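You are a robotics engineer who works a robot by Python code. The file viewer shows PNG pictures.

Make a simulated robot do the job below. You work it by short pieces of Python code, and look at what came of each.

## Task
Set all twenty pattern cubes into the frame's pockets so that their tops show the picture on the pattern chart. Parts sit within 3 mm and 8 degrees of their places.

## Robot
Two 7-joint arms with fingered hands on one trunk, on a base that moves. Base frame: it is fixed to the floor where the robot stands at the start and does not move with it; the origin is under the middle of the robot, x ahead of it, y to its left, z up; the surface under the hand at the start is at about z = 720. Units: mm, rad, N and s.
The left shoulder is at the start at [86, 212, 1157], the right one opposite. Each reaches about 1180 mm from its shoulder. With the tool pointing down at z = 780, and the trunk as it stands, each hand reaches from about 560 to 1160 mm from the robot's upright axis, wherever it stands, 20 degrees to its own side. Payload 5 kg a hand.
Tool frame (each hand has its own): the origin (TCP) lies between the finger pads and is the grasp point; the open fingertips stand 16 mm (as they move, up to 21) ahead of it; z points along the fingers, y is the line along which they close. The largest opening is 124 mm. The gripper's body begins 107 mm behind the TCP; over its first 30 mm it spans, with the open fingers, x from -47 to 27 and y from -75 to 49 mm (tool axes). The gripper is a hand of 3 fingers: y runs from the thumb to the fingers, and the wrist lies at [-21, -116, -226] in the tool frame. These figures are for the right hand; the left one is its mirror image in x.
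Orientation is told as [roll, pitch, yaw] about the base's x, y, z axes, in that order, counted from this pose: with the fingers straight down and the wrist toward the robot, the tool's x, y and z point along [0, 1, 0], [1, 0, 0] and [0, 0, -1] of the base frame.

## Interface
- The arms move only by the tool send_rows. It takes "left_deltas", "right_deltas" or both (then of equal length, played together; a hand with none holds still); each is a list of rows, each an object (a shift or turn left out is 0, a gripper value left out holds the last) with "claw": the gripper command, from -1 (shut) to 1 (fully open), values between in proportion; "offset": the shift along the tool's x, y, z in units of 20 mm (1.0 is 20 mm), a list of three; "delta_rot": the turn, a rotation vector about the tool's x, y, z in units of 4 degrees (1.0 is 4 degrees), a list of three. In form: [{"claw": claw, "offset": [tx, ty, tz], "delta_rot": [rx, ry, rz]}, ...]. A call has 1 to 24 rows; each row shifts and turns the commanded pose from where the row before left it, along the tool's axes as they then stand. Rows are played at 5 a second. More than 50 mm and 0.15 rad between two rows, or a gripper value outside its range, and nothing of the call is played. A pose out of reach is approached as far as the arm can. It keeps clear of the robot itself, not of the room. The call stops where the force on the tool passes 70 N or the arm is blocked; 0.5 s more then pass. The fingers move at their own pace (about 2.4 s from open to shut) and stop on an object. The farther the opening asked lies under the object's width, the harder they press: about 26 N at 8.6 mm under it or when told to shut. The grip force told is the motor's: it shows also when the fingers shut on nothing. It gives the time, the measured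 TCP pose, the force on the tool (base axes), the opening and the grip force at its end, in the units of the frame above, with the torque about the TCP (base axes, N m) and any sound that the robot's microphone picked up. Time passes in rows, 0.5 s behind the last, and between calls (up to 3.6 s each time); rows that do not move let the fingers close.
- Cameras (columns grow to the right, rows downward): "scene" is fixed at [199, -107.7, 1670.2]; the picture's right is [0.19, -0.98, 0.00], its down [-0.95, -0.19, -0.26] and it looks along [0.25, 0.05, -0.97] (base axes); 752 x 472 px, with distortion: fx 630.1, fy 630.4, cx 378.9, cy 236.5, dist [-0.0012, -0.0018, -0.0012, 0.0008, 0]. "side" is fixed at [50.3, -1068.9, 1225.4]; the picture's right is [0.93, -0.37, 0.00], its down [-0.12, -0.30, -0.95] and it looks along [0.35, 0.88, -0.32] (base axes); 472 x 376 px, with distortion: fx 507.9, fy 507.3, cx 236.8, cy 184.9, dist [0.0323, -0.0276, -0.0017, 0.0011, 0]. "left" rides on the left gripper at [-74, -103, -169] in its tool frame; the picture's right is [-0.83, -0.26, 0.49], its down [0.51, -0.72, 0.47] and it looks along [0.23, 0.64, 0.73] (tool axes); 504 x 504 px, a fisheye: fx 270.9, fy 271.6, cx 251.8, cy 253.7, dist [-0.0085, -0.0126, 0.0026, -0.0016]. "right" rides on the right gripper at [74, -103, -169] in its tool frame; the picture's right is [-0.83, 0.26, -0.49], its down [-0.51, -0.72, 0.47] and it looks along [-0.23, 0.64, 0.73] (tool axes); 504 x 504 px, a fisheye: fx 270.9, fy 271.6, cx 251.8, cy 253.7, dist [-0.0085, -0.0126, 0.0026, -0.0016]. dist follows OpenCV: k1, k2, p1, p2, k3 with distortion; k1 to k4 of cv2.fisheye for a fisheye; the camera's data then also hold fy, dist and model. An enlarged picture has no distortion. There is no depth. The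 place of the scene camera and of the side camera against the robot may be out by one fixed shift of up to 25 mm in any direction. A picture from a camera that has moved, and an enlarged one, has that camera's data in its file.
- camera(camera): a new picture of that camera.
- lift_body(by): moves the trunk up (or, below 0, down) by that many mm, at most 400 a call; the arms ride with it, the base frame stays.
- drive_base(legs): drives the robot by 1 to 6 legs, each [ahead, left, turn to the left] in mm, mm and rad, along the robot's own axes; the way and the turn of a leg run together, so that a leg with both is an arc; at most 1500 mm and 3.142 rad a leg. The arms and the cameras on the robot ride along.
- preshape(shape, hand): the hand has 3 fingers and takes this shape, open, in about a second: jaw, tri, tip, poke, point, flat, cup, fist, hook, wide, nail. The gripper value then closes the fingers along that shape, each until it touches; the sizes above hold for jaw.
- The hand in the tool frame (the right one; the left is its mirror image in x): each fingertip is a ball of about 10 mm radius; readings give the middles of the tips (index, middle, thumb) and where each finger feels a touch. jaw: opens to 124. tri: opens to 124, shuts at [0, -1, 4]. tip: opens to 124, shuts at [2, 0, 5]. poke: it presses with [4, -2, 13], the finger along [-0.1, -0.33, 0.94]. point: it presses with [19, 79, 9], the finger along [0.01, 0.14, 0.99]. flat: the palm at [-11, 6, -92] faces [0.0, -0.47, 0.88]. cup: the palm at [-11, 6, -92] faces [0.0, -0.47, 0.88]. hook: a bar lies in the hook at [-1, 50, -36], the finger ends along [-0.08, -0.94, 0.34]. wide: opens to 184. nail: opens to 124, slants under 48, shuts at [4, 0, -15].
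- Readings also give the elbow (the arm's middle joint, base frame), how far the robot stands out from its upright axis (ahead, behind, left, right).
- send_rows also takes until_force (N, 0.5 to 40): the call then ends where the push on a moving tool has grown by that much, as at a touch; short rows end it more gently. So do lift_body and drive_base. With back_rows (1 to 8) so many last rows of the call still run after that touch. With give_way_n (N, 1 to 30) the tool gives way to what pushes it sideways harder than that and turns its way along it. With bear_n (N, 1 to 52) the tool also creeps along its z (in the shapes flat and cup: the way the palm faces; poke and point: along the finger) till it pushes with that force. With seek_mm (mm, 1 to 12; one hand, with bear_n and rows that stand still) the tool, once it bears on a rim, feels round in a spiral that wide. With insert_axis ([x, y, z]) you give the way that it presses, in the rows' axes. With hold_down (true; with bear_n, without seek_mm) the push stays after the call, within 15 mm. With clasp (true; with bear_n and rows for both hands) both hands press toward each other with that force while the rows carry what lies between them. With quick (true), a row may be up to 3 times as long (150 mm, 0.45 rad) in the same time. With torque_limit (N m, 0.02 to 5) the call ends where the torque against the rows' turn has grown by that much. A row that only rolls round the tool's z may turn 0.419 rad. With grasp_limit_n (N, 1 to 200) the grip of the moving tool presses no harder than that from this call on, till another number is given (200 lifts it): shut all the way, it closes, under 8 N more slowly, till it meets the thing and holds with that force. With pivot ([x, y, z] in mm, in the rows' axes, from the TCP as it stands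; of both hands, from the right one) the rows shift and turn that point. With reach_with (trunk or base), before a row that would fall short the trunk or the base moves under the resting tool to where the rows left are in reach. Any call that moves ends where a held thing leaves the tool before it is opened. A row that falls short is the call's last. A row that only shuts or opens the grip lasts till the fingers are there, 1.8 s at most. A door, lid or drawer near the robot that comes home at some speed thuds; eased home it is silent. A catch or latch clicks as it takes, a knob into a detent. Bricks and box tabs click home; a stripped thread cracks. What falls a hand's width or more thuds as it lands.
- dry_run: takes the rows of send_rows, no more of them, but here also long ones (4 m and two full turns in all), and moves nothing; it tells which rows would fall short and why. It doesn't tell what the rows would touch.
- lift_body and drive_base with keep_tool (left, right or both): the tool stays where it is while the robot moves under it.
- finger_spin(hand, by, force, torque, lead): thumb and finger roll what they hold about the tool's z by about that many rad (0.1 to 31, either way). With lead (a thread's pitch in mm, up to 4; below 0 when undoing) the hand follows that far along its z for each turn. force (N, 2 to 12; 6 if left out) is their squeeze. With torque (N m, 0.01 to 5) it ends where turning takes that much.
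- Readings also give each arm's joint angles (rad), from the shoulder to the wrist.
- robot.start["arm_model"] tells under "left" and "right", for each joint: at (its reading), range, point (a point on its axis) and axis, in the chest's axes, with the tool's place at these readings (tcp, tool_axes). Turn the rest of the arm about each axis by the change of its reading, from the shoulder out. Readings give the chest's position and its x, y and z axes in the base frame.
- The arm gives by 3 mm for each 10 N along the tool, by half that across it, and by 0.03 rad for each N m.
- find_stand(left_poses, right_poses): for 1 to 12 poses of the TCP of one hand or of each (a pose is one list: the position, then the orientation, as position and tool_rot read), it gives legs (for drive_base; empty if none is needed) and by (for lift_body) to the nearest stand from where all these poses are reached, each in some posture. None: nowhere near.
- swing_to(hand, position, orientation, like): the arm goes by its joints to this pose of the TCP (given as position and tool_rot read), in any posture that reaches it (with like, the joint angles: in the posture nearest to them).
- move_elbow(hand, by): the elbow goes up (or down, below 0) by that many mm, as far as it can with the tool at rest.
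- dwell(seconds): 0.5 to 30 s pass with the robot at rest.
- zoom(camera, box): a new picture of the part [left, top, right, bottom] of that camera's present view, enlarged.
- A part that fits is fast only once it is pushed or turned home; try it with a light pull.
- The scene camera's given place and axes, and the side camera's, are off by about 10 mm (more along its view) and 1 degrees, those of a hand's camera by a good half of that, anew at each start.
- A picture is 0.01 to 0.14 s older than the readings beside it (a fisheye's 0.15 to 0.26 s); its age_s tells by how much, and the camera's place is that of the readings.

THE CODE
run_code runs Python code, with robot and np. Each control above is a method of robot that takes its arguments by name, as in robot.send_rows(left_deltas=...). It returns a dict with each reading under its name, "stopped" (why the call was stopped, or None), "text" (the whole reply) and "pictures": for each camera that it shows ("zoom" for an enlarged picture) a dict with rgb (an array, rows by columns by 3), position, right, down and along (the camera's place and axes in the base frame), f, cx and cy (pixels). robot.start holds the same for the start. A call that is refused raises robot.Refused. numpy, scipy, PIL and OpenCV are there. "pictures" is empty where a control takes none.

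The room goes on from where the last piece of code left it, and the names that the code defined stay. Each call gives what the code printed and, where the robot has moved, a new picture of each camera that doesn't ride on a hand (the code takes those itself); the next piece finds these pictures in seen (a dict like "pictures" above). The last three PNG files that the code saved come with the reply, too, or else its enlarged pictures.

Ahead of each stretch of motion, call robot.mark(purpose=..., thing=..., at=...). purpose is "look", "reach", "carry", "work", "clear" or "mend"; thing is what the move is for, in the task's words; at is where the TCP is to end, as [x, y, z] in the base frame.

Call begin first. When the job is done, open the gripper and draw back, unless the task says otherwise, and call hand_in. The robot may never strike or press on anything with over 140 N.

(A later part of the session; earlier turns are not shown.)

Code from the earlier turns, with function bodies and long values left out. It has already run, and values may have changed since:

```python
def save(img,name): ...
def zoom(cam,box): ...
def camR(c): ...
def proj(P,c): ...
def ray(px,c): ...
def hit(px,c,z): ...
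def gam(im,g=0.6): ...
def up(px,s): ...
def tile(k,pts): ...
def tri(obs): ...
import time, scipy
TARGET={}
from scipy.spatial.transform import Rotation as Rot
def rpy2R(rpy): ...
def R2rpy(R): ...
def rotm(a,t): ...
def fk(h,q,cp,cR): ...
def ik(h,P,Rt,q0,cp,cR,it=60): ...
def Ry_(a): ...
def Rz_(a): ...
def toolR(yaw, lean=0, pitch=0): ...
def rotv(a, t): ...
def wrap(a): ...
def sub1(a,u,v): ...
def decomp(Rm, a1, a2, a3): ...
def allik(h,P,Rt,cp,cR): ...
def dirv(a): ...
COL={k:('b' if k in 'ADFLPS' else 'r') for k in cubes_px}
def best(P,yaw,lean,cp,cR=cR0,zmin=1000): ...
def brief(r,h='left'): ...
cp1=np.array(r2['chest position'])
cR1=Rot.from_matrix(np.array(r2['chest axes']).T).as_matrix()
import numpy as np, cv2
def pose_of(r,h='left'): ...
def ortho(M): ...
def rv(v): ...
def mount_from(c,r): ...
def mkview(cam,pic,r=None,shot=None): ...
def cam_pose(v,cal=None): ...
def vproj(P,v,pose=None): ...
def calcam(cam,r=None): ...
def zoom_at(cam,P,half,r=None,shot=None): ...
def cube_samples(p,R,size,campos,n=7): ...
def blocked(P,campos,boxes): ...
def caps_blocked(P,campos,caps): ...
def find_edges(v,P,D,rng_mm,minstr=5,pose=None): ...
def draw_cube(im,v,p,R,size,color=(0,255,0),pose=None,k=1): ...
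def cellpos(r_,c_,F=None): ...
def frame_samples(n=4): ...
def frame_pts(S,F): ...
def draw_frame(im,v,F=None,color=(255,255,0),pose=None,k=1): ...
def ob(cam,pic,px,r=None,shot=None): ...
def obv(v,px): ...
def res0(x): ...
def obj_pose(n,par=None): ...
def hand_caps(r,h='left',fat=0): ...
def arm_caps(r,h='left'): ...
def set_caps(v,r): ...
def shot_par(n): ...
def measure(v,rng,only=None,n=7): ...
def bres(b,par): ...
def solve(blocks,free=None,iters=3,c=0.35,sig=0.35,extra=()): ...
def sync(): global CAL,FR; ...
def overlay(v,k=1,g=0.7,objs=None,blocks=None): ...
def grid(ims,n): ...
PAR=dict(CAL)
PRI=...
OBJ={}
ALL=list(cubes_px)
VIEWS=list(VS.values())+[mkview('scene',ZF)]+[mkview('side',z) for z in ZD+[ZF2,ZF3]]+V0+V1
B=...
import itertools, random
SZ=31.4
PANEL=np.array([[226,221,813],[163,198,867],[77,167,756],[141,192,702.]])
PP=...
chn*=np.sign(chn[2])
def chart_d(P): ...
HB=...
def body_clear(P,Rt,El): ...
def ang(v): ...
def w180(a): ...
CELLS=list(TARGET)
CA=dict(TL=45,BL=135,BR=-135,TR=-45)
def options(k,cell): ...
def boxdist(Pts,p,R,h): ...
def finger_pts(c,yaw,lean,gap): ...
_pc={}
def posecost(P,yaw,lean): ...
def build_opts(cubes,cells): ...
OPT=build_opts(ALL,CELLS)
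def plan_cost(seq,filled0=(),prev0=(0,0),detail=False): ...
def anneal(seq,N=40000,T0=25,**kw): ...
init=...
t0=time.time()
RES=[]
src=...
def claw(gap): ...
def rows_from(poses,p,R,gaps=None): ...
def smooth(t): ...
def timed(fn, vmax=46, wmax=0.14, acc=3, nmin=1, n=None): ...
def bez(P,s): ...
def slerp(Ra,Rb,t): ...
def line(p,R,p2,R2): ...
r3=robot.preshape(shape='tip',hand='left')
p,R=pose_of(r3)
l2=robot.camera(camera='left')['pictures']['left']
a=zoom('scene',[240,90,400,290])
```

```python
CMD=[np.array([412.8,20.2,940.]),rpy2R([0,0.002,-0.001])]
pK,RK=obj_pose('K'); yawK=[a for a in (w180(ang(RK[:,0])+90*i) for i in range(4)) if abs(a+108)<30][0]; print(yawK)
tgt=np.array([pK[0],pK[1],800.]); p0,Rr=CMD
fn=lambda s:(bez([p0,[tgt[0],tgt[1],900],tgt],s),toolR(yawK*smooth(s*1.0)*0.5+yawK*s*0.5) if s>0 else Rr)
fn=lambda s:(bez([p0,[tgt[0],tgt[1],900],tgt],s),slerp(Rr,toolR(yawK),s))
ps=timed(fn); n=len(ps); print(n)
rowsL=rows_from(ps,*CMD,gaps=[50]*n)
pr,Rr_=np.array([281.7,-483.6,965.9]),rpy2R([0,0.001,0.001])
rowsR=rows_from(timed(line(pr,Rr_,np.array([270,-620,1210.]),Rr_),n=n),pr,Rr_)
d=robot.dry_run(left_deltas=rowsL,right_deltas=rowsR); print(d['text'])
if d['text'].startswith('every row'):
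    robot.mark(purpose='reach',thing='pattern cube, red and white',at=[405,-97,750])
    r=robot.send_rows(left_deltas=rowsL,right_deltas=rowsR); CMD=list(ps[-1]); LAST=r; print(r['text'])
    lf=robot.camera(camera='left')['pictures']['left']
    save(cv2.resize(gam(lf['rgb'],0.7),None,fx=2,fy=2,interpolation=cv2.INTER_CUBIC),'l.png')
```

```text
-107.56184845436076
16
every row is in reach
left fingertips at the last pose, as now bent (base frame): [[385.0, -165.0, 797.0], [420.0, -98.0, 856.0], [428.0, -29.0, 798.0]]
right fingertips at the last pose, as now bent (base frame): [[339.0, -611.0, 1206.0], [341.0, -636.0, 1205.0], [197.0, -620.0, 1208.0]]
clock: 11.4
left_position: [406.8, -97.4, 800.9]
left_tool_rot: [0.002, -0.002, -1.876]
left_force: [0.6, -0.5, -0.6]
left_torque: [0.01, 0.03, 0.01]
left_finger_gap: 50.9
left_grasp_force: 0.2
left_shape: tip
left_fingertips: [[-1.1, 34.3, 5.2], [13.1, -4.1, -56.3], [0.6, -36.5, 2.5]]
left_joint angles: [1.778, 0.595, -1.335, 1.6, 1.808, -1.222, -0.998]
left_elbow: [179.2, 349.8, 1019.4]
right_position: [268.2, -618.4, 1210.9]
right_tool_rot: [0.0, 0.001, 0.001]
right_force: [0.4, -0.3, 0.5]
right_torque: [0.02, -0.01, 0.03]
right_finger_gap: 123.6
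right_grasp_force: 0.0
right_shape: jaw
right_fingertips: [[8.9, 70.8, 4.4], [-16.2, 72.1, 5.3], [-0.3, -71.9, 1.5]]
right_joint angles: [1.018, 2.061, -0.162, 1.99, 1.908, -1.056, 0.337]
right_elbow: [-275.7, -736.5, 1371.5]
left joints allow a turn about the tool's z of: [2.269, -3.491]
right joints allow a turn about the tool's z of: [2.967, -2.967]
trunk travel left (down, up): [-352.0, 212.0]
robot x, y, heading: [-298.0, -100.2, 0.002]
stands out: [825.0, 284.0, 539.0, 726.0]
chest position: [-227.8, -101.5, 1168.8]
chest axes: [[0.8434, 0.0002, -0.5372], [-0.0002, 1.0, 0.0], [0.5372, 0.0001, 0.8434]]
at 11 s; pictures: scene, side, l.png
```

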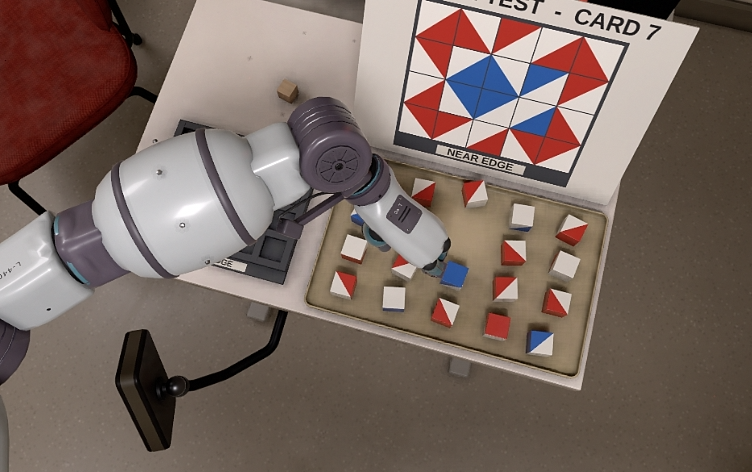

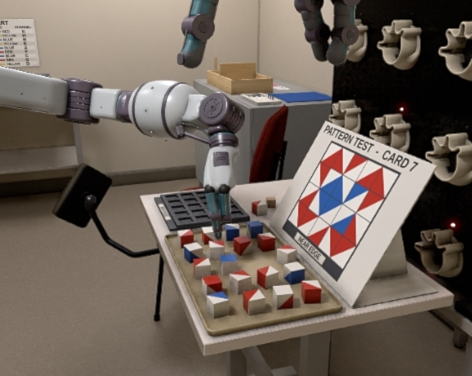

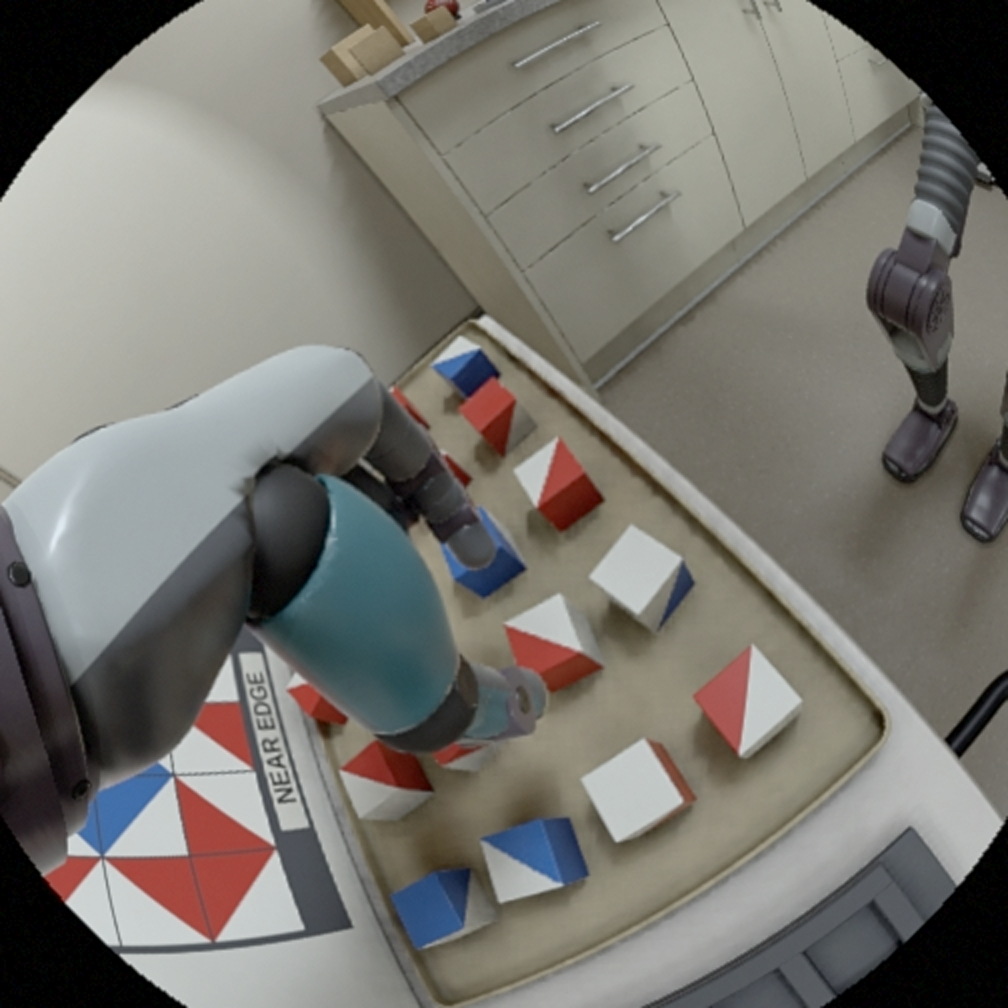

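```python
SHOT=1; LOG=[]
def newshot(r,cmd=None):
    global SHOT
    SHOT+=1; shot_par(SHOT); LOG.append(dict(shot=SHOT,r={k:v for k,v in r.items() if k!='pictures'},cmd=[x.copy() for x in (cmd or CMD)])); return SHOT
def lview(P,half,r,s,objs):
    v=zoom_at('left',P,half,r,s); v['objs']=list(objs); set_caps(v,r); return v
s=newshot(r); r4=r
V2=[lview(obj_pose(k)[0],h,r,s,ALL) for k,h in (('K',50),('P',60),('O',60),('J',60),('F',60),('Q',60),('R',50))]
for rng,c in ((6,4),(4,2),(2.5,1.2),(1.5,0.6)):
    B2=[b for v in V2 for b in measure(v,rng)]
    PRI[('shot',s)]=(np.zeros(6),np.array([8,8,8,15,15,15.]))
    st,sd_=solve(B2,free=[('shot',s)],c=c); print(st,PAR[('shot',s)].round(1))
PRI[('shot',s)]=(np.zeros(6),np.array([.8,.8,.8,1.5,1.5,1.5]))
VIEWS+=V2
st,sd_=solve(B+B2,c=0.6,iters=5)
for rng,c in ((1.2,0.5),(0.8,0.35)):
    B=[b for v in VIEWS for b in measure(v,rng,v.get('only'))]
    st,sd_=solve(B,c=c); print(rng,st)
for k in ('scene','side','left',('shot',0),('shot',1),('shot',s),'size','ztray','ztable','frame','K'): print(k,PAR[k].round(2),sd_[k].round(2))
def true_pose(r,s):
    p,R=pose_of(r); d=PAR[('shot',s)]; return p+d[:3],rv(d[3:]/1000)@R
def draw_tips(im,v,r,s,k=1):
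    p,R=true_pose(r,s); pose=cam_pose(v,PAR)
    for t in np.array(r['left_fingertips'])[[0,2]]:
        P=p+R@t; d=P-pose[0]; d/=np.linalg.norm(d); a=np.cross(d,[0,0,1]); a/=np.linalg.norm(a); b=np.cross(d,a); th=np.linspace(0,2*np.pi,40)[:,None]
        q=(vproj(P+10*(a*np.cos(th)+b*np.sin(th)),v,pose)+.5)*k-.5; cv2.polylines(im,[(q*16).astype(np.int32)],True,(255,128,0),1,cv2.LINE_AA,4)
    return im
pt=pose_of(r)[0]
va=zoom_at('side',pt+[0,0,5],39); vb=zoom_at('scene',pt,62); vc=lview(pt,65,r,s,ALL); va['objs']=vb['objs']=ALL
save(grid([draw_tips(overlay(v,k),v,r,s,k) for v,k in ((va,2),(vb,1),(vc,1.5),(V2[0],1.5))],2),'t1.png')
```

```text
{'n': 491, 'med': 0.158, 'inl': 0.92} [ 1.7  1.3 -0.9  4.5  4.1  0.6]
{'n': 493, 'med': 0.127, 'inl': 0.95} [ 1.8  1.4 -1.   3.7  3.6  0.5]
{'n': 506, 'med': 0.127, 'inl': 0.96} [ 1.8  1.4 -1.   3.3  3.1  0.5]
{'n': 508, 'med': 0.123, 'inl': 0.98} [ 1.8  1.4 -1.   3.5  3.4  0.5]
1.2 {'n': 5169, 'med': 0.115, 'inl': 0.93}
0.8 {'n': 5176, 'med': 0.113, 'inl': 0.93}
scene [  2.02  -1.41  -4.75   3.04 -13.65   3.21] [1.73 1.54 3.96 1.49 1.6  3.69]
side [ 3.24  7.28 16.03 -1.09  7.89  5.41] [4.29 4.48 2.85 0.39 3.62 1.29]
left [ -0.01  -1.62  -0.46 -14.     7.73   3.67] [0.72 0.71 2.48 2.12 2.07 2.92]
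('shot', 0) [-0.76 -0.05 -0.05  0.39  1.71  0.79] [1.2  1.17 0.61 1.36 1.49 1.05]
('shot', 1) [ 0.17 -0.01  0.49  0.63 -0.88 -0.7 ] [0.75 0.75 0.55 1.17 1.19 0.96]
('shot', 2) [ 0.03  0.01 -0.44  0.87  0.61  0.26] [0.79 0.79 0.6  1.19 1.26 0.97]
size [31.37] [0.13]
ztray [723.42] [2.42]
ztable [719.16] [2.42]
frame [468.38 192.66 735.08 -75.02  45.68  34.56] [1.05 1.07 2.41 3.84 0.18 0.14]
K [403.85 -96.99 -17.64] [0.76 0.77 5.43]
at 11 s; pictures: t1.png
```

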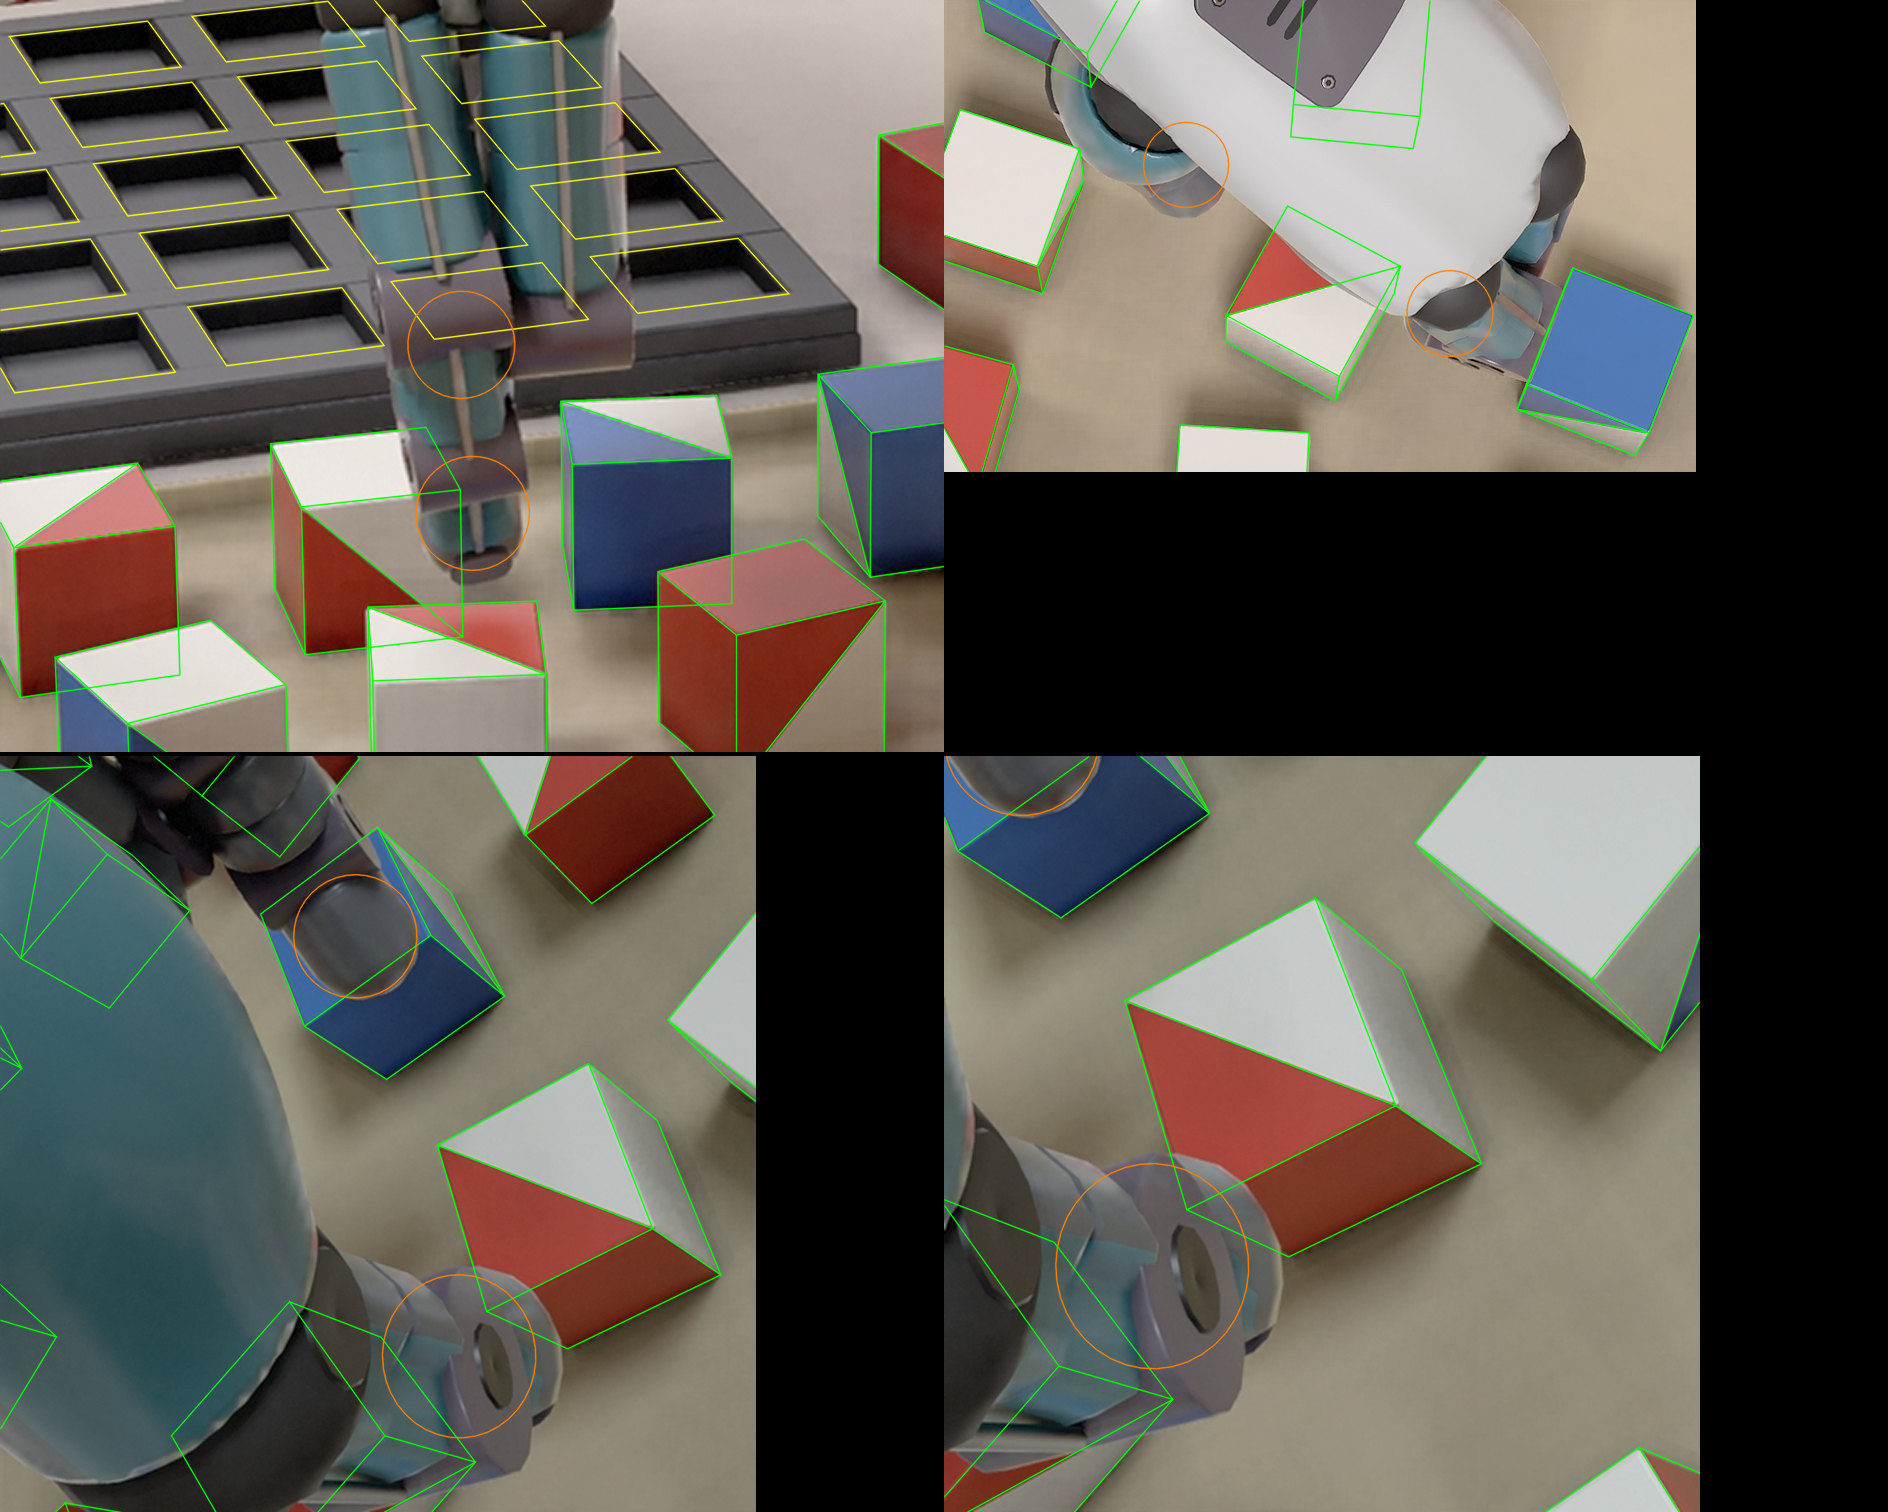

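```python
def pinch_frame(ti,tt):
    ti,tt=np.array(ti,float),np.array(tt,float); y=(ti-tt)/np.linalg.norm(ti-tt); z=np.array([0,0,1.])-y*y[2]; z/=np.linalg.norm(z)
    return (ti+tt)/2,np.array([np.cross(y,z),y,z]).T
GP,GR=pinch_frame([-1.3,24.5,5.3],[-0.2,-26.5,3.2])
def tool_for(g,Rg): Rt=Rg@GR.T; return g-Rt@GP,Rt
def send(poses,gaps=None,**kw):
    global CMD,LAST
    rows=rows_from(poses,*CMD,gaps=gaps)
    r=robot.send_rows(left_deltas=rows,**kw); LAST=r
    if r['stopped']: print('STOPPED',r['text'])
    else: CMD=[poses[-1][0].copy(),poses[-1][1].copy()]
    return r
def show(r):
    p,R=pose_of(r); print('t',r['clock'],'pos',p,'-cmd',(p-CMD[0]).round(1),(Rot.from_matrix(R@CMD[1].T).as_rotvec()*1000).round(1),'F',r['left_force'],'gap',r['left_finger_gap'],'gf',r['left_grasp_force'],'tips',r['left_fingertips'][0],r['left_fingertips'][2],'el',r['left_elbow'],'chest',r['chest position'],[ (k,v) for k,v in r.items() if 'touch' in k or 'sound' in k or 'hear' in k])
pK,RK=obj_pose('K'); yawK=[a for a in (w180(ang(RK[:,0])+90*i) for i in range(4)) if abs(a+108)<30][0]
SZ=PAR['size'][0]
tp,tR=tool_for(pK+[0,0,SZ/2-9],toolR(yawK)); tp=tp-np.array([0.8,-0.2,0.2]); print(tp)
p0,Ra=CMD
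ps=timed(lambda s:(bez([p0,[tp[0],tp[1],790],tp],s),slerp(Ra,tR,min(1,s*1.6))),vmax=18,acc=2)
n=len(ps); print(n)
robot.mark(purpose='reach',thing='pattern cube, red and white',at=tp.round().tolist())
r=send(ps+[ps[-1]]*2,[46]*n+[None,0],grasp_limit_n=8); show(r); print(r['text'])
s=newshot(r); r5=r
vc=lview(pK,60,r,s,ALL); va=zoom_at('side',pK+[0,0,15],39); vb=zoom_at('scene',pK,62); va['objs']=vb['objs']=ALL
save(grid([draw_tips(overlay(v,k),v,r,s,k) for v,k in ((va,1.5),(vb,1),(vc,1.5))],2),'t1.png')
```

```text
[403.539 -97.8   749.879]
4
t 14.3 pos [404.5 -98.9 750.2] -cmd [ 1.  -1.1  0.3] [ 1.5 -2.4  2.6] F [-0.2, 0.0, 0.0] gap 29.4 gf 8.3 tips [-1.9, 20.6, 4.3] [-0.6, -26.0, 2.7] el [170.6, 351.6, 994.8] chest [-227.2, -101.5, 1168.1] [('left_touch', [[-1.5, 15.5, 4.6], None, [-0.3, -17.3, 2.4]])]
clock: 14.3
left_position: [404.5, -98.9, 750.2]
left_tool_rot: [0.001, -0.039, -1.861]
left_force: [-0.2, 0.0, 0.0]
left_mean force: [0.22, -0.05, -0.03]
left_torque: [0.01, 0.0, -0.02]
left_finger_gap: 29.4
left_grasp_force: 8.3
left_shape: tip
left_fingertips: [[-1.9, 20.6, 4.3], [13.2, -4.4, -61.9], [-0.6, -26.0, 2.7]]
left_touch: [[-1.5, 15.5, 4.6], -, [-0.3, -17.3, 2.4]]
left_joint angles: [1.714, 0.592, -1.346, 1.562, 1.805, -1.161, -1.059]
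left_elbow: [170.6, 351.6, 994.8]
right_position: [268.1, -618.5, 1210.9]
right_tool_rot: [0.0, 0.001, 0.001]
right_force: [-0.9, -0.6, -0.1]
right_mean force: [0.01, -0.06, -0.04]
right_torque: [0.0, 0.01, -0.01]
right_finger_gap: 123.6
right_grasp_force: 0.2
right_shape: jaw
right_fingertips: [[8.9, 70.8, 4.4], [-16.2, 72.1, 5.3], [-0.3, -71.9, 1.5]]
right_joint angles: [1.018, 2.063, -0.162, 1.988, 1.908, -1.058, 0.337]
right_elbow: [-275.7, -736.5, 1371.5]
left joints allow a turn about the tool's z of: [2.269, -3.491]
trunk travel left (down, up): [-352.0, 212.0]
robot x, y, heading: [-298.0, -100.2, 0.002]
stands out: [826.0, 284.0, 538.0, 726.0]
chest position: [-227.2, -101.5, 1168.1]
chest axes: [[0.8433, 0.0002, -0.5375], [-0.0002, 1.0, 0.0], [0.5375, 0.0001, 0.8433]]
at 14 s; pictures: scene, side, t1.png
```

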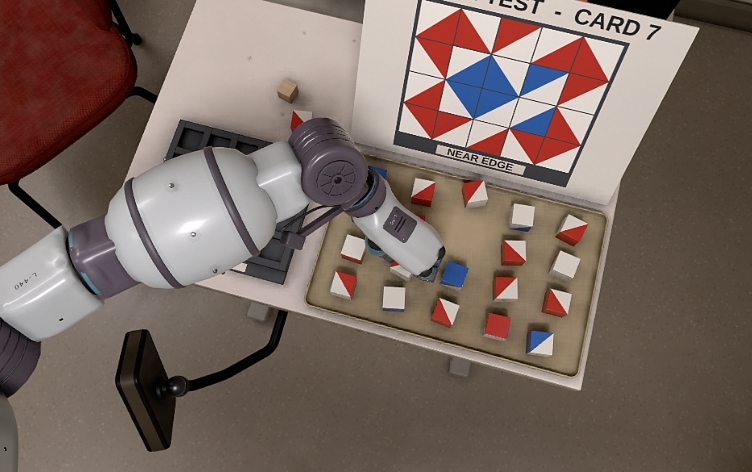

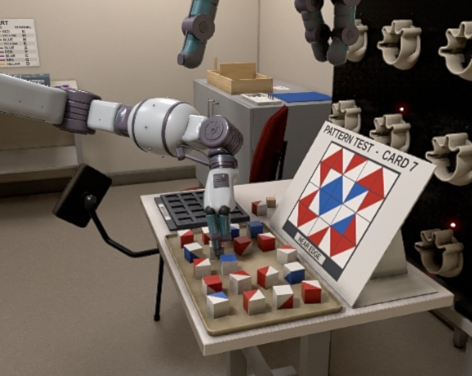

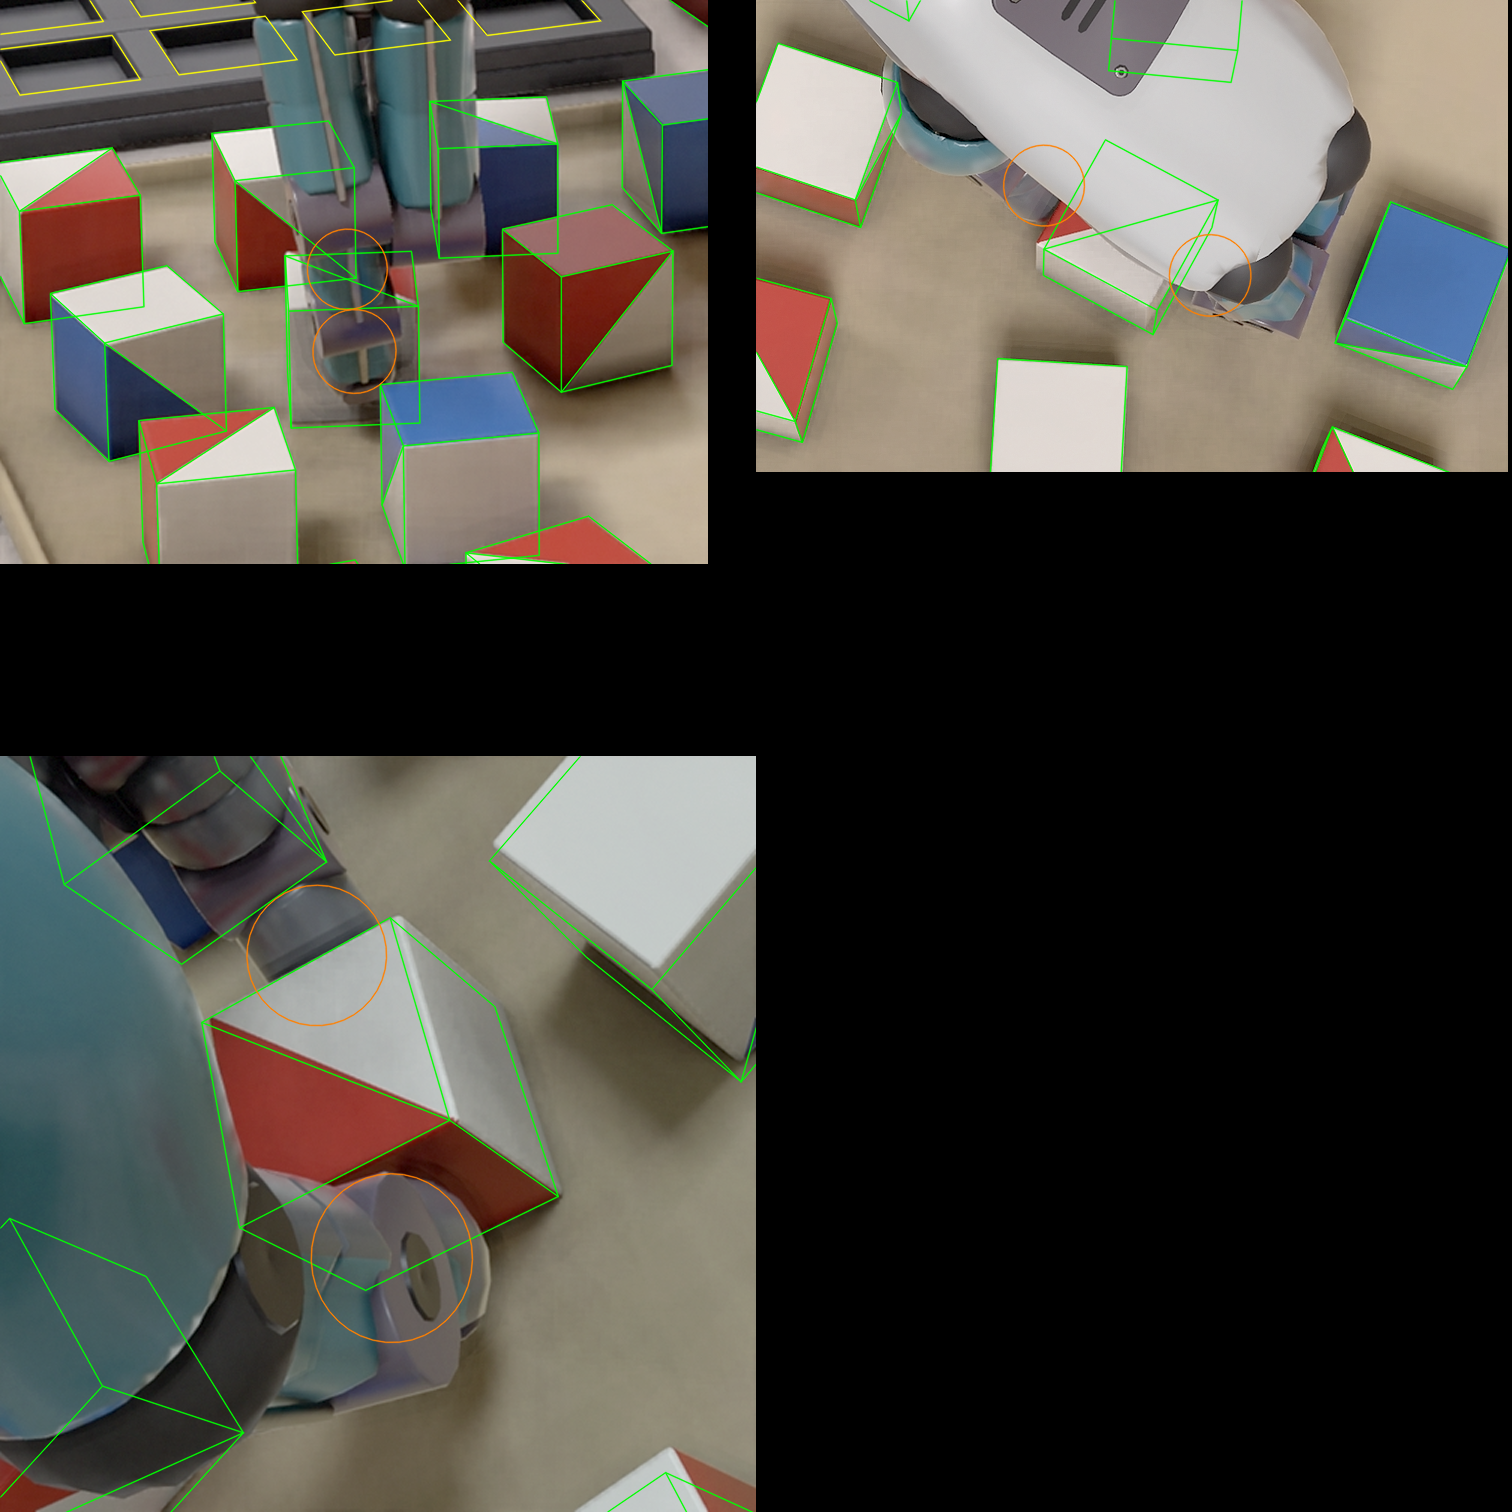

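```python
def dirs_of(v,px): px=np.array(px,float); return np.c_[(px[:,0]-v['cx'])/v['f'],(px[:,1]-v['cy'])/v['f']]
MASK=[dirs_of(vc,np.array(P_)/1.5) for P_ in ([(-300,-300),(66,46),(126,106),(186,206),(234,328),(255,400),(330,420),(380,405),(434,420),(470,466),(500,508),(496,565),(466,626),(335,668),(245,698),(165,762),(-300,1100)],
   [(-300,-300),(200,-200),(296,0),(350,108),(372,150),(262,214),(200,170),(110,90)])]
src=r'''
from matplotlib.path import Path as MPath
'''
def in_mask(v,px):
    q=dirs_of(v,px); out=np.zeros(len(q),bool)
    for M in MASK:
        M32=(M*1000).astype(np.float32); out|=np.array([cv2.pointPolygonTest(M32,(float(a*1000),float(b*1000)),False)>0 for a,b in q])
    return out
_measure0=measure
def measure(v,rng,only=None,n=7):
    bl=_measure0(v,rng,only,v.get('n',n))
    if v.get('mask'):
        out=[]
        for b in bl:
            k=~in_mask(v,b['px'])
            if k.sum()>=4:
                for f in ('S','px','nn','sc','w'): b[f]=b[f][k]
                out.append(b)
        return out
    return bl
PAR['zpocket']=np.array([PAR['frame'][2]-6.0]); PRI['zpocket']=(PAR['zpocket'].copy(),np.array([3.]))
STATIC=list(ALL); PLACED={}
def look_held(k,r,rel,verbose=True,fixed=True):
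    # rel: expected pose of the cube in the tool frame
    s=newshot(r); p,R=pose_of(r); p=(p+CMD[0]+EBIAS)/2
    name='%s@%d'%(k,s); pc=p+R@rel[0]
    OBJ[name]=dict(R0=R@rel[1],zkey=None); PAR[name]=np.r_[pc,0,0,0]
    objs=[j for j in STATIC if j!=k]+[name]; Rg=R
    v1=lview(pc,45,r,s,objs); v1['mask']=True; v1['caps']=[]; v1['n']=14
    vs=[v1]
    for off,h in (([0,0,-25],95),([-75,0,-25],70),([-30,-75,-25],70),([-30,75,-25],70)):
        Rh=toolR(ang(R[:,1])); v=lview(pc+Rh[:,0]*off[0]+Rh[:,1]*off[1]+[0,0,off[2]],h,r,s,objs); v['mask']=True; v['only']=[j for j in objs if j!=name]+['frame']; vs.append(v)
    if fixed:
        for cam,h in (('side',39),('scene',62)):
            v=zoom_at(cam,pc,h); v['objs']=objs; v['n']=12; set_caps(v,r); v['caps']=[(c,rad-2 if rad<20 else rad) for c,rad in v['caps']]; v['only']=[name]; vs.append(v)
    sk=('shot',s); PRI[sk]=(np.zeros(6),np.array([1.2,1.2,1.2,3,3,3.]))
    def relres(par):
        d=par[sk]; p0,R0_=pose_of(r); pt,Rt=p0+d[:3],rv(d[3:]/1000)@R0_; pc_,Rc=obj_pose(name,par)
        return np.r_[(Rt.T@(pc_-pt)-rel[0])/np.array([1.5,1.0,1.5]),Rot.from_matrix(Rt.T@Rc@rel[1].T).as_rotvec()/np.array([.03,.06,.03])]
    st_=[j for j in objs if j!=name]+['frame']
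    for rng,c in ((3,1.5),(1.5,0.6),(0.9,0.35)):
        Bk=[b for v in vs[1:5] for b in measure(v,rng,st_)]; st1,sd1=solve(Bk,free=[sk],c=c)
    for rng,c in ((3,1.5),(2,0.8),(1.2,0.5),(0.8,0.35)):
        Bh=[b for v in [vs[0]]+vs[5:] for b in measure(v,rng,[name])]
        st2,sd2=solve(Bk+Bh,free=[sk,name],c=c,extra=[([sk,name],relres)])
    PRI[sk]=(np.zeros(6),np.array([.8,.8,.8,1.5,1.5,1.5]))
    pt,Rt=true_pose(r,s); pc,Rc=obj_pose(name); rel2=(Rt.T@(pc-pt),Rt.T@Rc)
    rh=np.concatenate([b['r'] for b in Bh])
    if verbose:
        print('shot',s,PAR[sk].round(1),'sd',sd2[sk].round(2),st1,'| held n',[(b['v']['cam'],len(b['r']),float(np.median(abs(b['r'])).round(2))) for b in Bh],'sd',sd2[name].round(2))
        print(' true-cmd',(pt-CMD[0]).round(2),(Rot.from_matrix(Rt@CMD[1].T).as_rotvec()*1000).round(1),' in hand',rel2[0].round(2),'change',(rel2[0]-rel[0]).round(2),np.degrees(Rot.from_matrix(rel2[1]@rel[1].T).as_rotvec()).round(1))
    return dict(s=s,name=name,views=vs,B=Bk+Bh,pt=pt,Rt=Rt,pc=pc,Rc=Rc,rel=rel2,r=r)
def goal_pose(cell,Rc,up_=0):
    # the square pose in the pocket nearest to Rc
    Rf=rotm([0,0,1],PAR['frame'][3]/1000); M=np.round(Rf.T@Rc); assert abs(np.linalg.det(M)-1)<1e-6
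    c=cellpos(*cell); return np.array([c[0],c[1],PAR['zpocket'][0]+PAR['size'][0]/2+up_]),Rf@M
def check_pattern(k,cell,Rc):
    tt=CA[TARGET[cell][1]]+np.degrees(PAR['frame'][3]/1000)
    assert COL[k]==TARGET[cell][0] and abs(Rc[2,2])>.95 and abs(w180(ang(Rc[:,0]+Rc[:,1])-tt))<10,(k,cell)
def tool_from_cube(pc,Rc,rel): Rt=Rc@rel[1].T; return pc-Rt@rel[0],Rt
def pics_held(H,name='t1.png'):
    vs=H['views']; save(grid([overlay(v,1,blocks=H['B']) for v in [vs[0],vs[1],vs[2]]]+[overlay(v,504/v['rgb'].shape[1],blocks=H['B']) for v in vs[5:]]+[overlay(vs[3],1,blocks=H['B'])],3),name)
EBIAS=np.array([1.0,-0.6,0.4])
p,R=pose_of(r5); rel=(R.T@(obj_pose('K')[0]-p),R.T@obj_pose('K')[1]); print(rel[0])
H=look_held('K',r5,rel); pics_held(H)
```

```text
[-1.175 -2.074 11.02 ]
shot 4 [ 1.8  1.6 -0.1  2.4 -0.3 -3.1] sd [0.05 0.07 0.17 1.29 2.29 0.73] {'n': 288, 'med': 0.079, 'inl': 0.98} | held n [('left', 46, 0.04), ('scene', 13, 0.03)] sd [ 0.21  0.2   0.34 20.14 16.5   7.43]
 true-cmd [2.78 0.49 0.2 ] [ 3.8 -2.8 -0.5]  in hand [-2.15 -2.09 11.04] change [-0.98 -0.01  0.02] [ 0.1 -0.1  1.4]
at 14 s; pictures: t1.png
```

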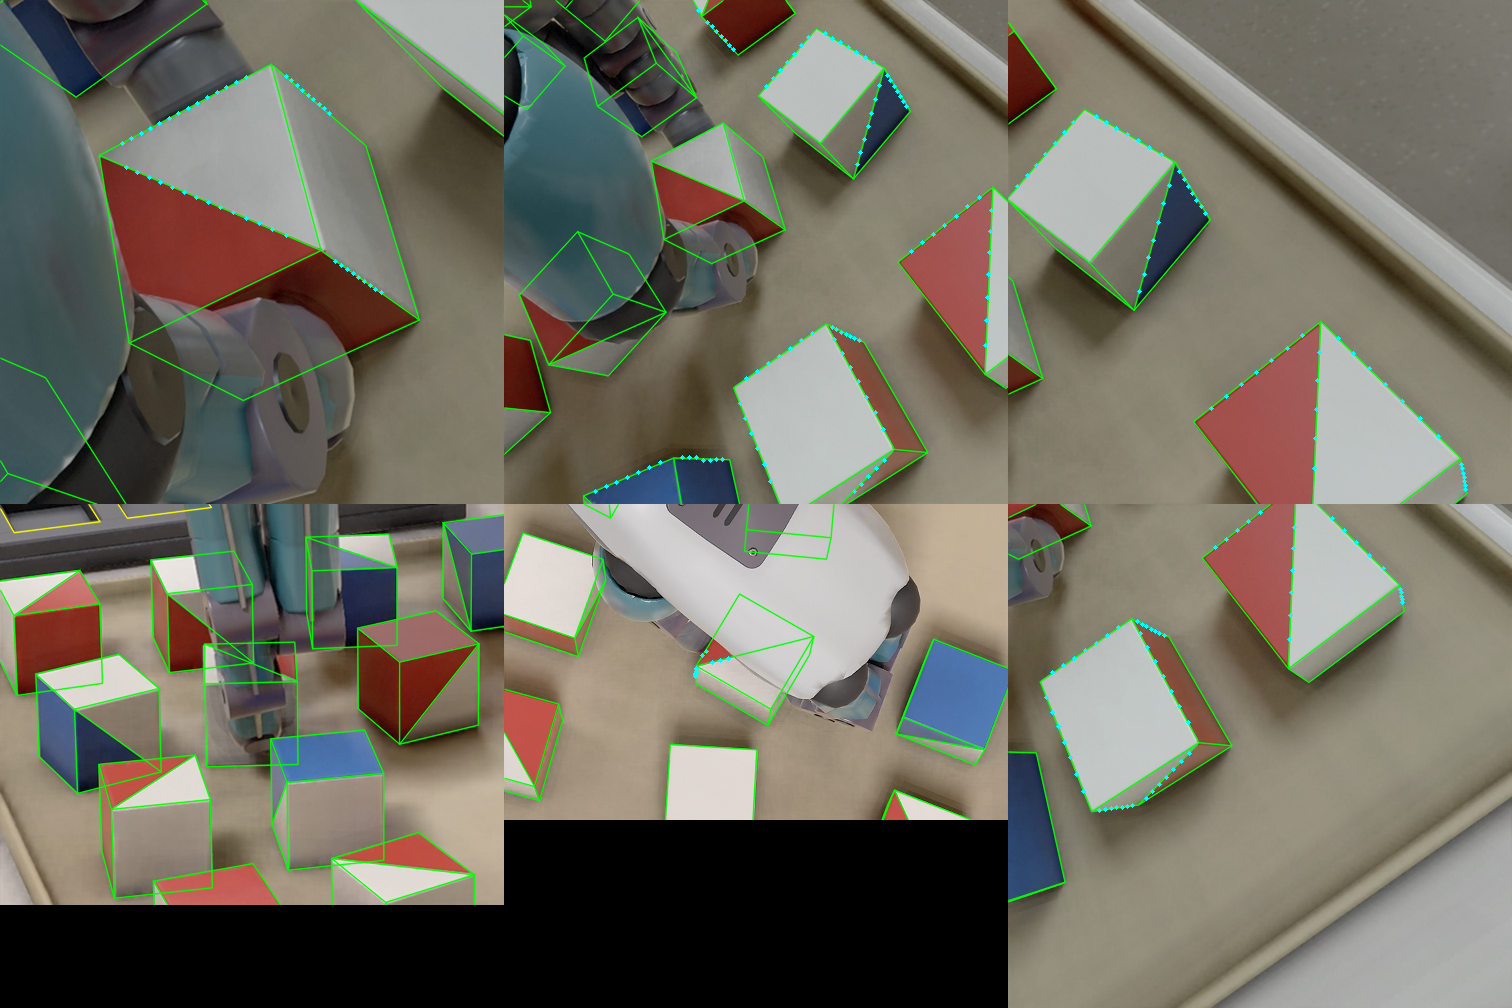

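```python
WOOD=hit([287,88],calcam('scene'),745)[0]-[0,0,13]; print(WOOD)
def obstacles(skip=()):
    O=[(j,)+obj_pose(j)+(np.full(3,SZ/2),) for j in STATIC if j not in skip]
    Rf=rotm([0,0,1],PAR['frame'][3]/1000); F=PAR['frame']
    O.append(('frame',np.array([F[0],F[1],F[2]-8])+Rf@[-10,0,0],Rf,np.array([108,120,8.])))
    O.append(('wood',WOOD,np.eye(3),np.array([17,17,13.])))
    O.append(('table',np.array([560,-10,PAR['ztray'][0]-20]),Rf,np.array([262,385,20.])))
    for c,h in (([434,27,0],[135,2,5]),([404,-367,0],[135,2,5]),([552,-180,0],[2,198,5]),([287,-160,0],[2,198,5])):
        O.append(('rim',np.array(c)+[0,0,PAR['ztray'][0]+5],Rf,np.array(h,float)))
    return O
def hand_spheres(gap):
    yi=gap/2+9; yt=-gap/2-11; w=(gap-31)/2
    S_=[[-1.5,yi,5,10.5],[-1.5,yi+3,12,5],[-3,yi+6,-12,12],[-5,yi+12,-24,11],[-7,44+w*.6,-38,13.5],[-10,46+w*.3,-58,13],[-12,42,-76,14],
        [-.3,yt,3,10.5],[-.3,yt-2,9,7.5],[-.5,yt-7,-15,13.5],[-1,yt-11,-30,12],[-2,-47-w*.6,-50,16],[-2,-48-w*.3,-72,20],[-2,-44,-100,23],
        [13,-4,-58,11],[15,15,-48,12],[17,38,-43,13.5],[19,42,-60,13],[20,42,-76,14]]
    return np.vstack([np.array(S_,float),HB[:5]])
CP=np.array([[a,b,c] for a in (-.5,0,.5) for b in (-.5,0,.5) for c in (-.5,0,.5)])
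def clearance(poses,start,gap,rel=None,skip=(),sub=4):
    O=obstacles(skip); S_=hand_spheres(gap); out=[]; prev=start
    for ps_ in poses:
        bh=(99,'');bc=(99,'')
        for t in np.arange(1,sub+1)/sub:
            p,R=line(*prev,*ps_)(t); C=p+S_[:,:3]@R.T
            d=(chart_d(C)-S_[:,3]).min(); bh=min(bh,(d,'chart'))
            d=(np.linalg.norm(C[:,None]-PP[None],axis=2).min(1)-S_[:,3]).min(); bh=min(bh,(d,'panel'))
            if rel is not None: Q=p+R@rel[0]+CP@(R@rel[1]).T*SZ
            for nme,po,Ro,h in O:
                bh=min(bh,((boxdist(C,po,Ro,h)-S_[:,3]).min(),nme))
                if rel is not None and nme!='table': bc=min(bc,(boxdist(Q,po,Ro,h).min(),nme))
        out.append((bh,bc)); prev=ps_
    return out
def fmtc(cl): return ' '.join('%d%s/%d%s'%(a[0],a[1][:2],b[0],b[1][:2]) if b[1] else '%d%s'%(a[0],a[1][:2]) for a,b in cl)
def arc(a,b,H,d0=(0,0,1),d1=(0,0,1),r0=0.1,r1=0.9,n0=2,n1=2):
    (p0,Ra),(p1,Rb)=a,b; d0=np.array(d0,float); d1=np.array(d1,float)
    c0=p0+d0*(H-p0[2])/d0[2]; c1=p1+d1*(H-p1[2])/d1[2]; Pc=[p0]+[c0]*n0+[c1]*n1+[p1]
    def fn(s):
        t=np.clip((s-r0)/(r1-r0),0,1); return bez(Pc,s),slerp(Ra,Rb,0.5*t+0.5*smooth(t))
    return fn
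HK=H; rel=H['rel']; cell=(0,2)
pg,Rg=goal_pose(cell,H['Rc'],6+8); check_pattern('K',cell,Rg)
EB=np.array([2.0,0,0.3])
tp,tR=tool_from_cube(pg,Rg,rel); tp=tp-EB
ps=timed(arc(CMD,(tp,tR),825)); print(len(ps),fmtc(clearance(ps,CMD,31,rel,skip=['K'])))
print(np.array([p for p,_ in ps]).round(0).tolist())
d=robot.dry_run(left_deltas=rows_from(ps,*CMD)); print(d['text'])
```

```text
[656.1   144.532 732.   ]
11 12ta/13P 23P/13P 30J/25P 40J/30J 48J/36F 50F/41F 64F/58fr 63fr/54fr 53fr/43fr 30fr/21fr 16fr/7fr
[[404.0, -98.0, 764.0], [407.0, -91.0, 791.0], [422.0, -58.0, 811.0], [440.0, -20.0, 817.0], [458.0, 19.0, 820.0], [476.0, 57.0, 821.0], [494.0, 96.0, 820.0], [513.0, 134.0, 816.0], [530.0, 171.0, 806.0], [537.0, 185.0, 784.0], [537.0, 186.0, 770.0]]
every row is in reach
left fingertips at the last pose, as now bent (base frame): [[535.0, 163.0, 766.0], [550.0, 192.0, 832.0], [538.0, 211.0, 766.0]]
at 14 s; pictures: scene, side
```

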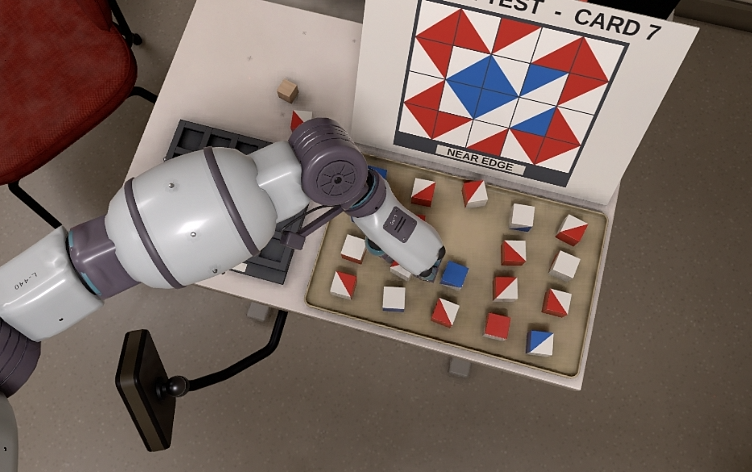

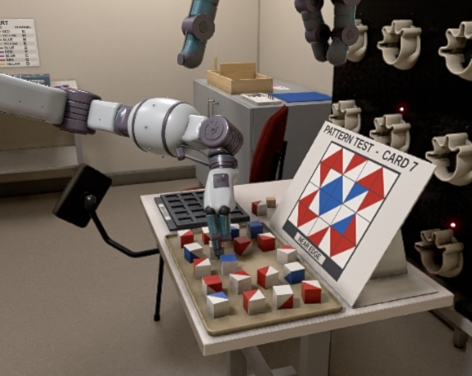

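```python
def report(H,cell):
    pg,Rg=goal_pose(cell,H['Rc']); e=H['pc']-pg; er=np.degrees(Rot.from_matrix(H['Rc']@Rg.T).as_rotvec())
    print(' cube - seat',e.round(2),'deg',er.round(1)); return e,er
robot.mark(purpose='carry',thing='pattern cube into the frame pocket',at=(tp-[0,0,14]).round().tolist())
r=send(ps); show(r); STATIC.remove('K')
H=look_held('K',r,rel); report(H,cell); pics_held(H)
```

```text
t 16.9 pos [536.5 187.4 771.1] -cmd [-0.3  1.6  1.5] [-3.9  1.7  0.4] F [0.6, 0.1, -0.1] gap 30.0 gf 7.3 tips [-1.9, 20.6, 4.3] [-0.6, -26.0, 2.7] el [131.6, 415.8, 1031.0] chest [-228.0, -101.6, 1170.6] [('left_touch', [[-2.7, 15.5, 3.4], None, [-0.5, -18.1, 3.2]])]
shot 5 [ 1.8 -3.1  3.5  5.4  1.7 -2. ] sd [0.11 0.2  0.32 1.2  1.56 0.58] {'n': 375, 'med': 0.282, 'inl': 0.86} | held n [('left', 41, 0.02), ('side', 57, 0.14), ('scene', 46, 0.06)] sd [0.09 0.12 0.17 9.17 7.39 4.93]
 true-cmd [ 1.51 -1.54  4.97] [ 1.5  3.4 -1.5]  in hand [-2.62 -2.89 13.95] change [-0.47 -0.81  2.91] [-0.4  0.  -0.2]
 cube - seat [-0.98 -0.81 15.74] deg [-0.3  0.2  0.1]
at 17 s; pictures: scene, side, t1.png
```

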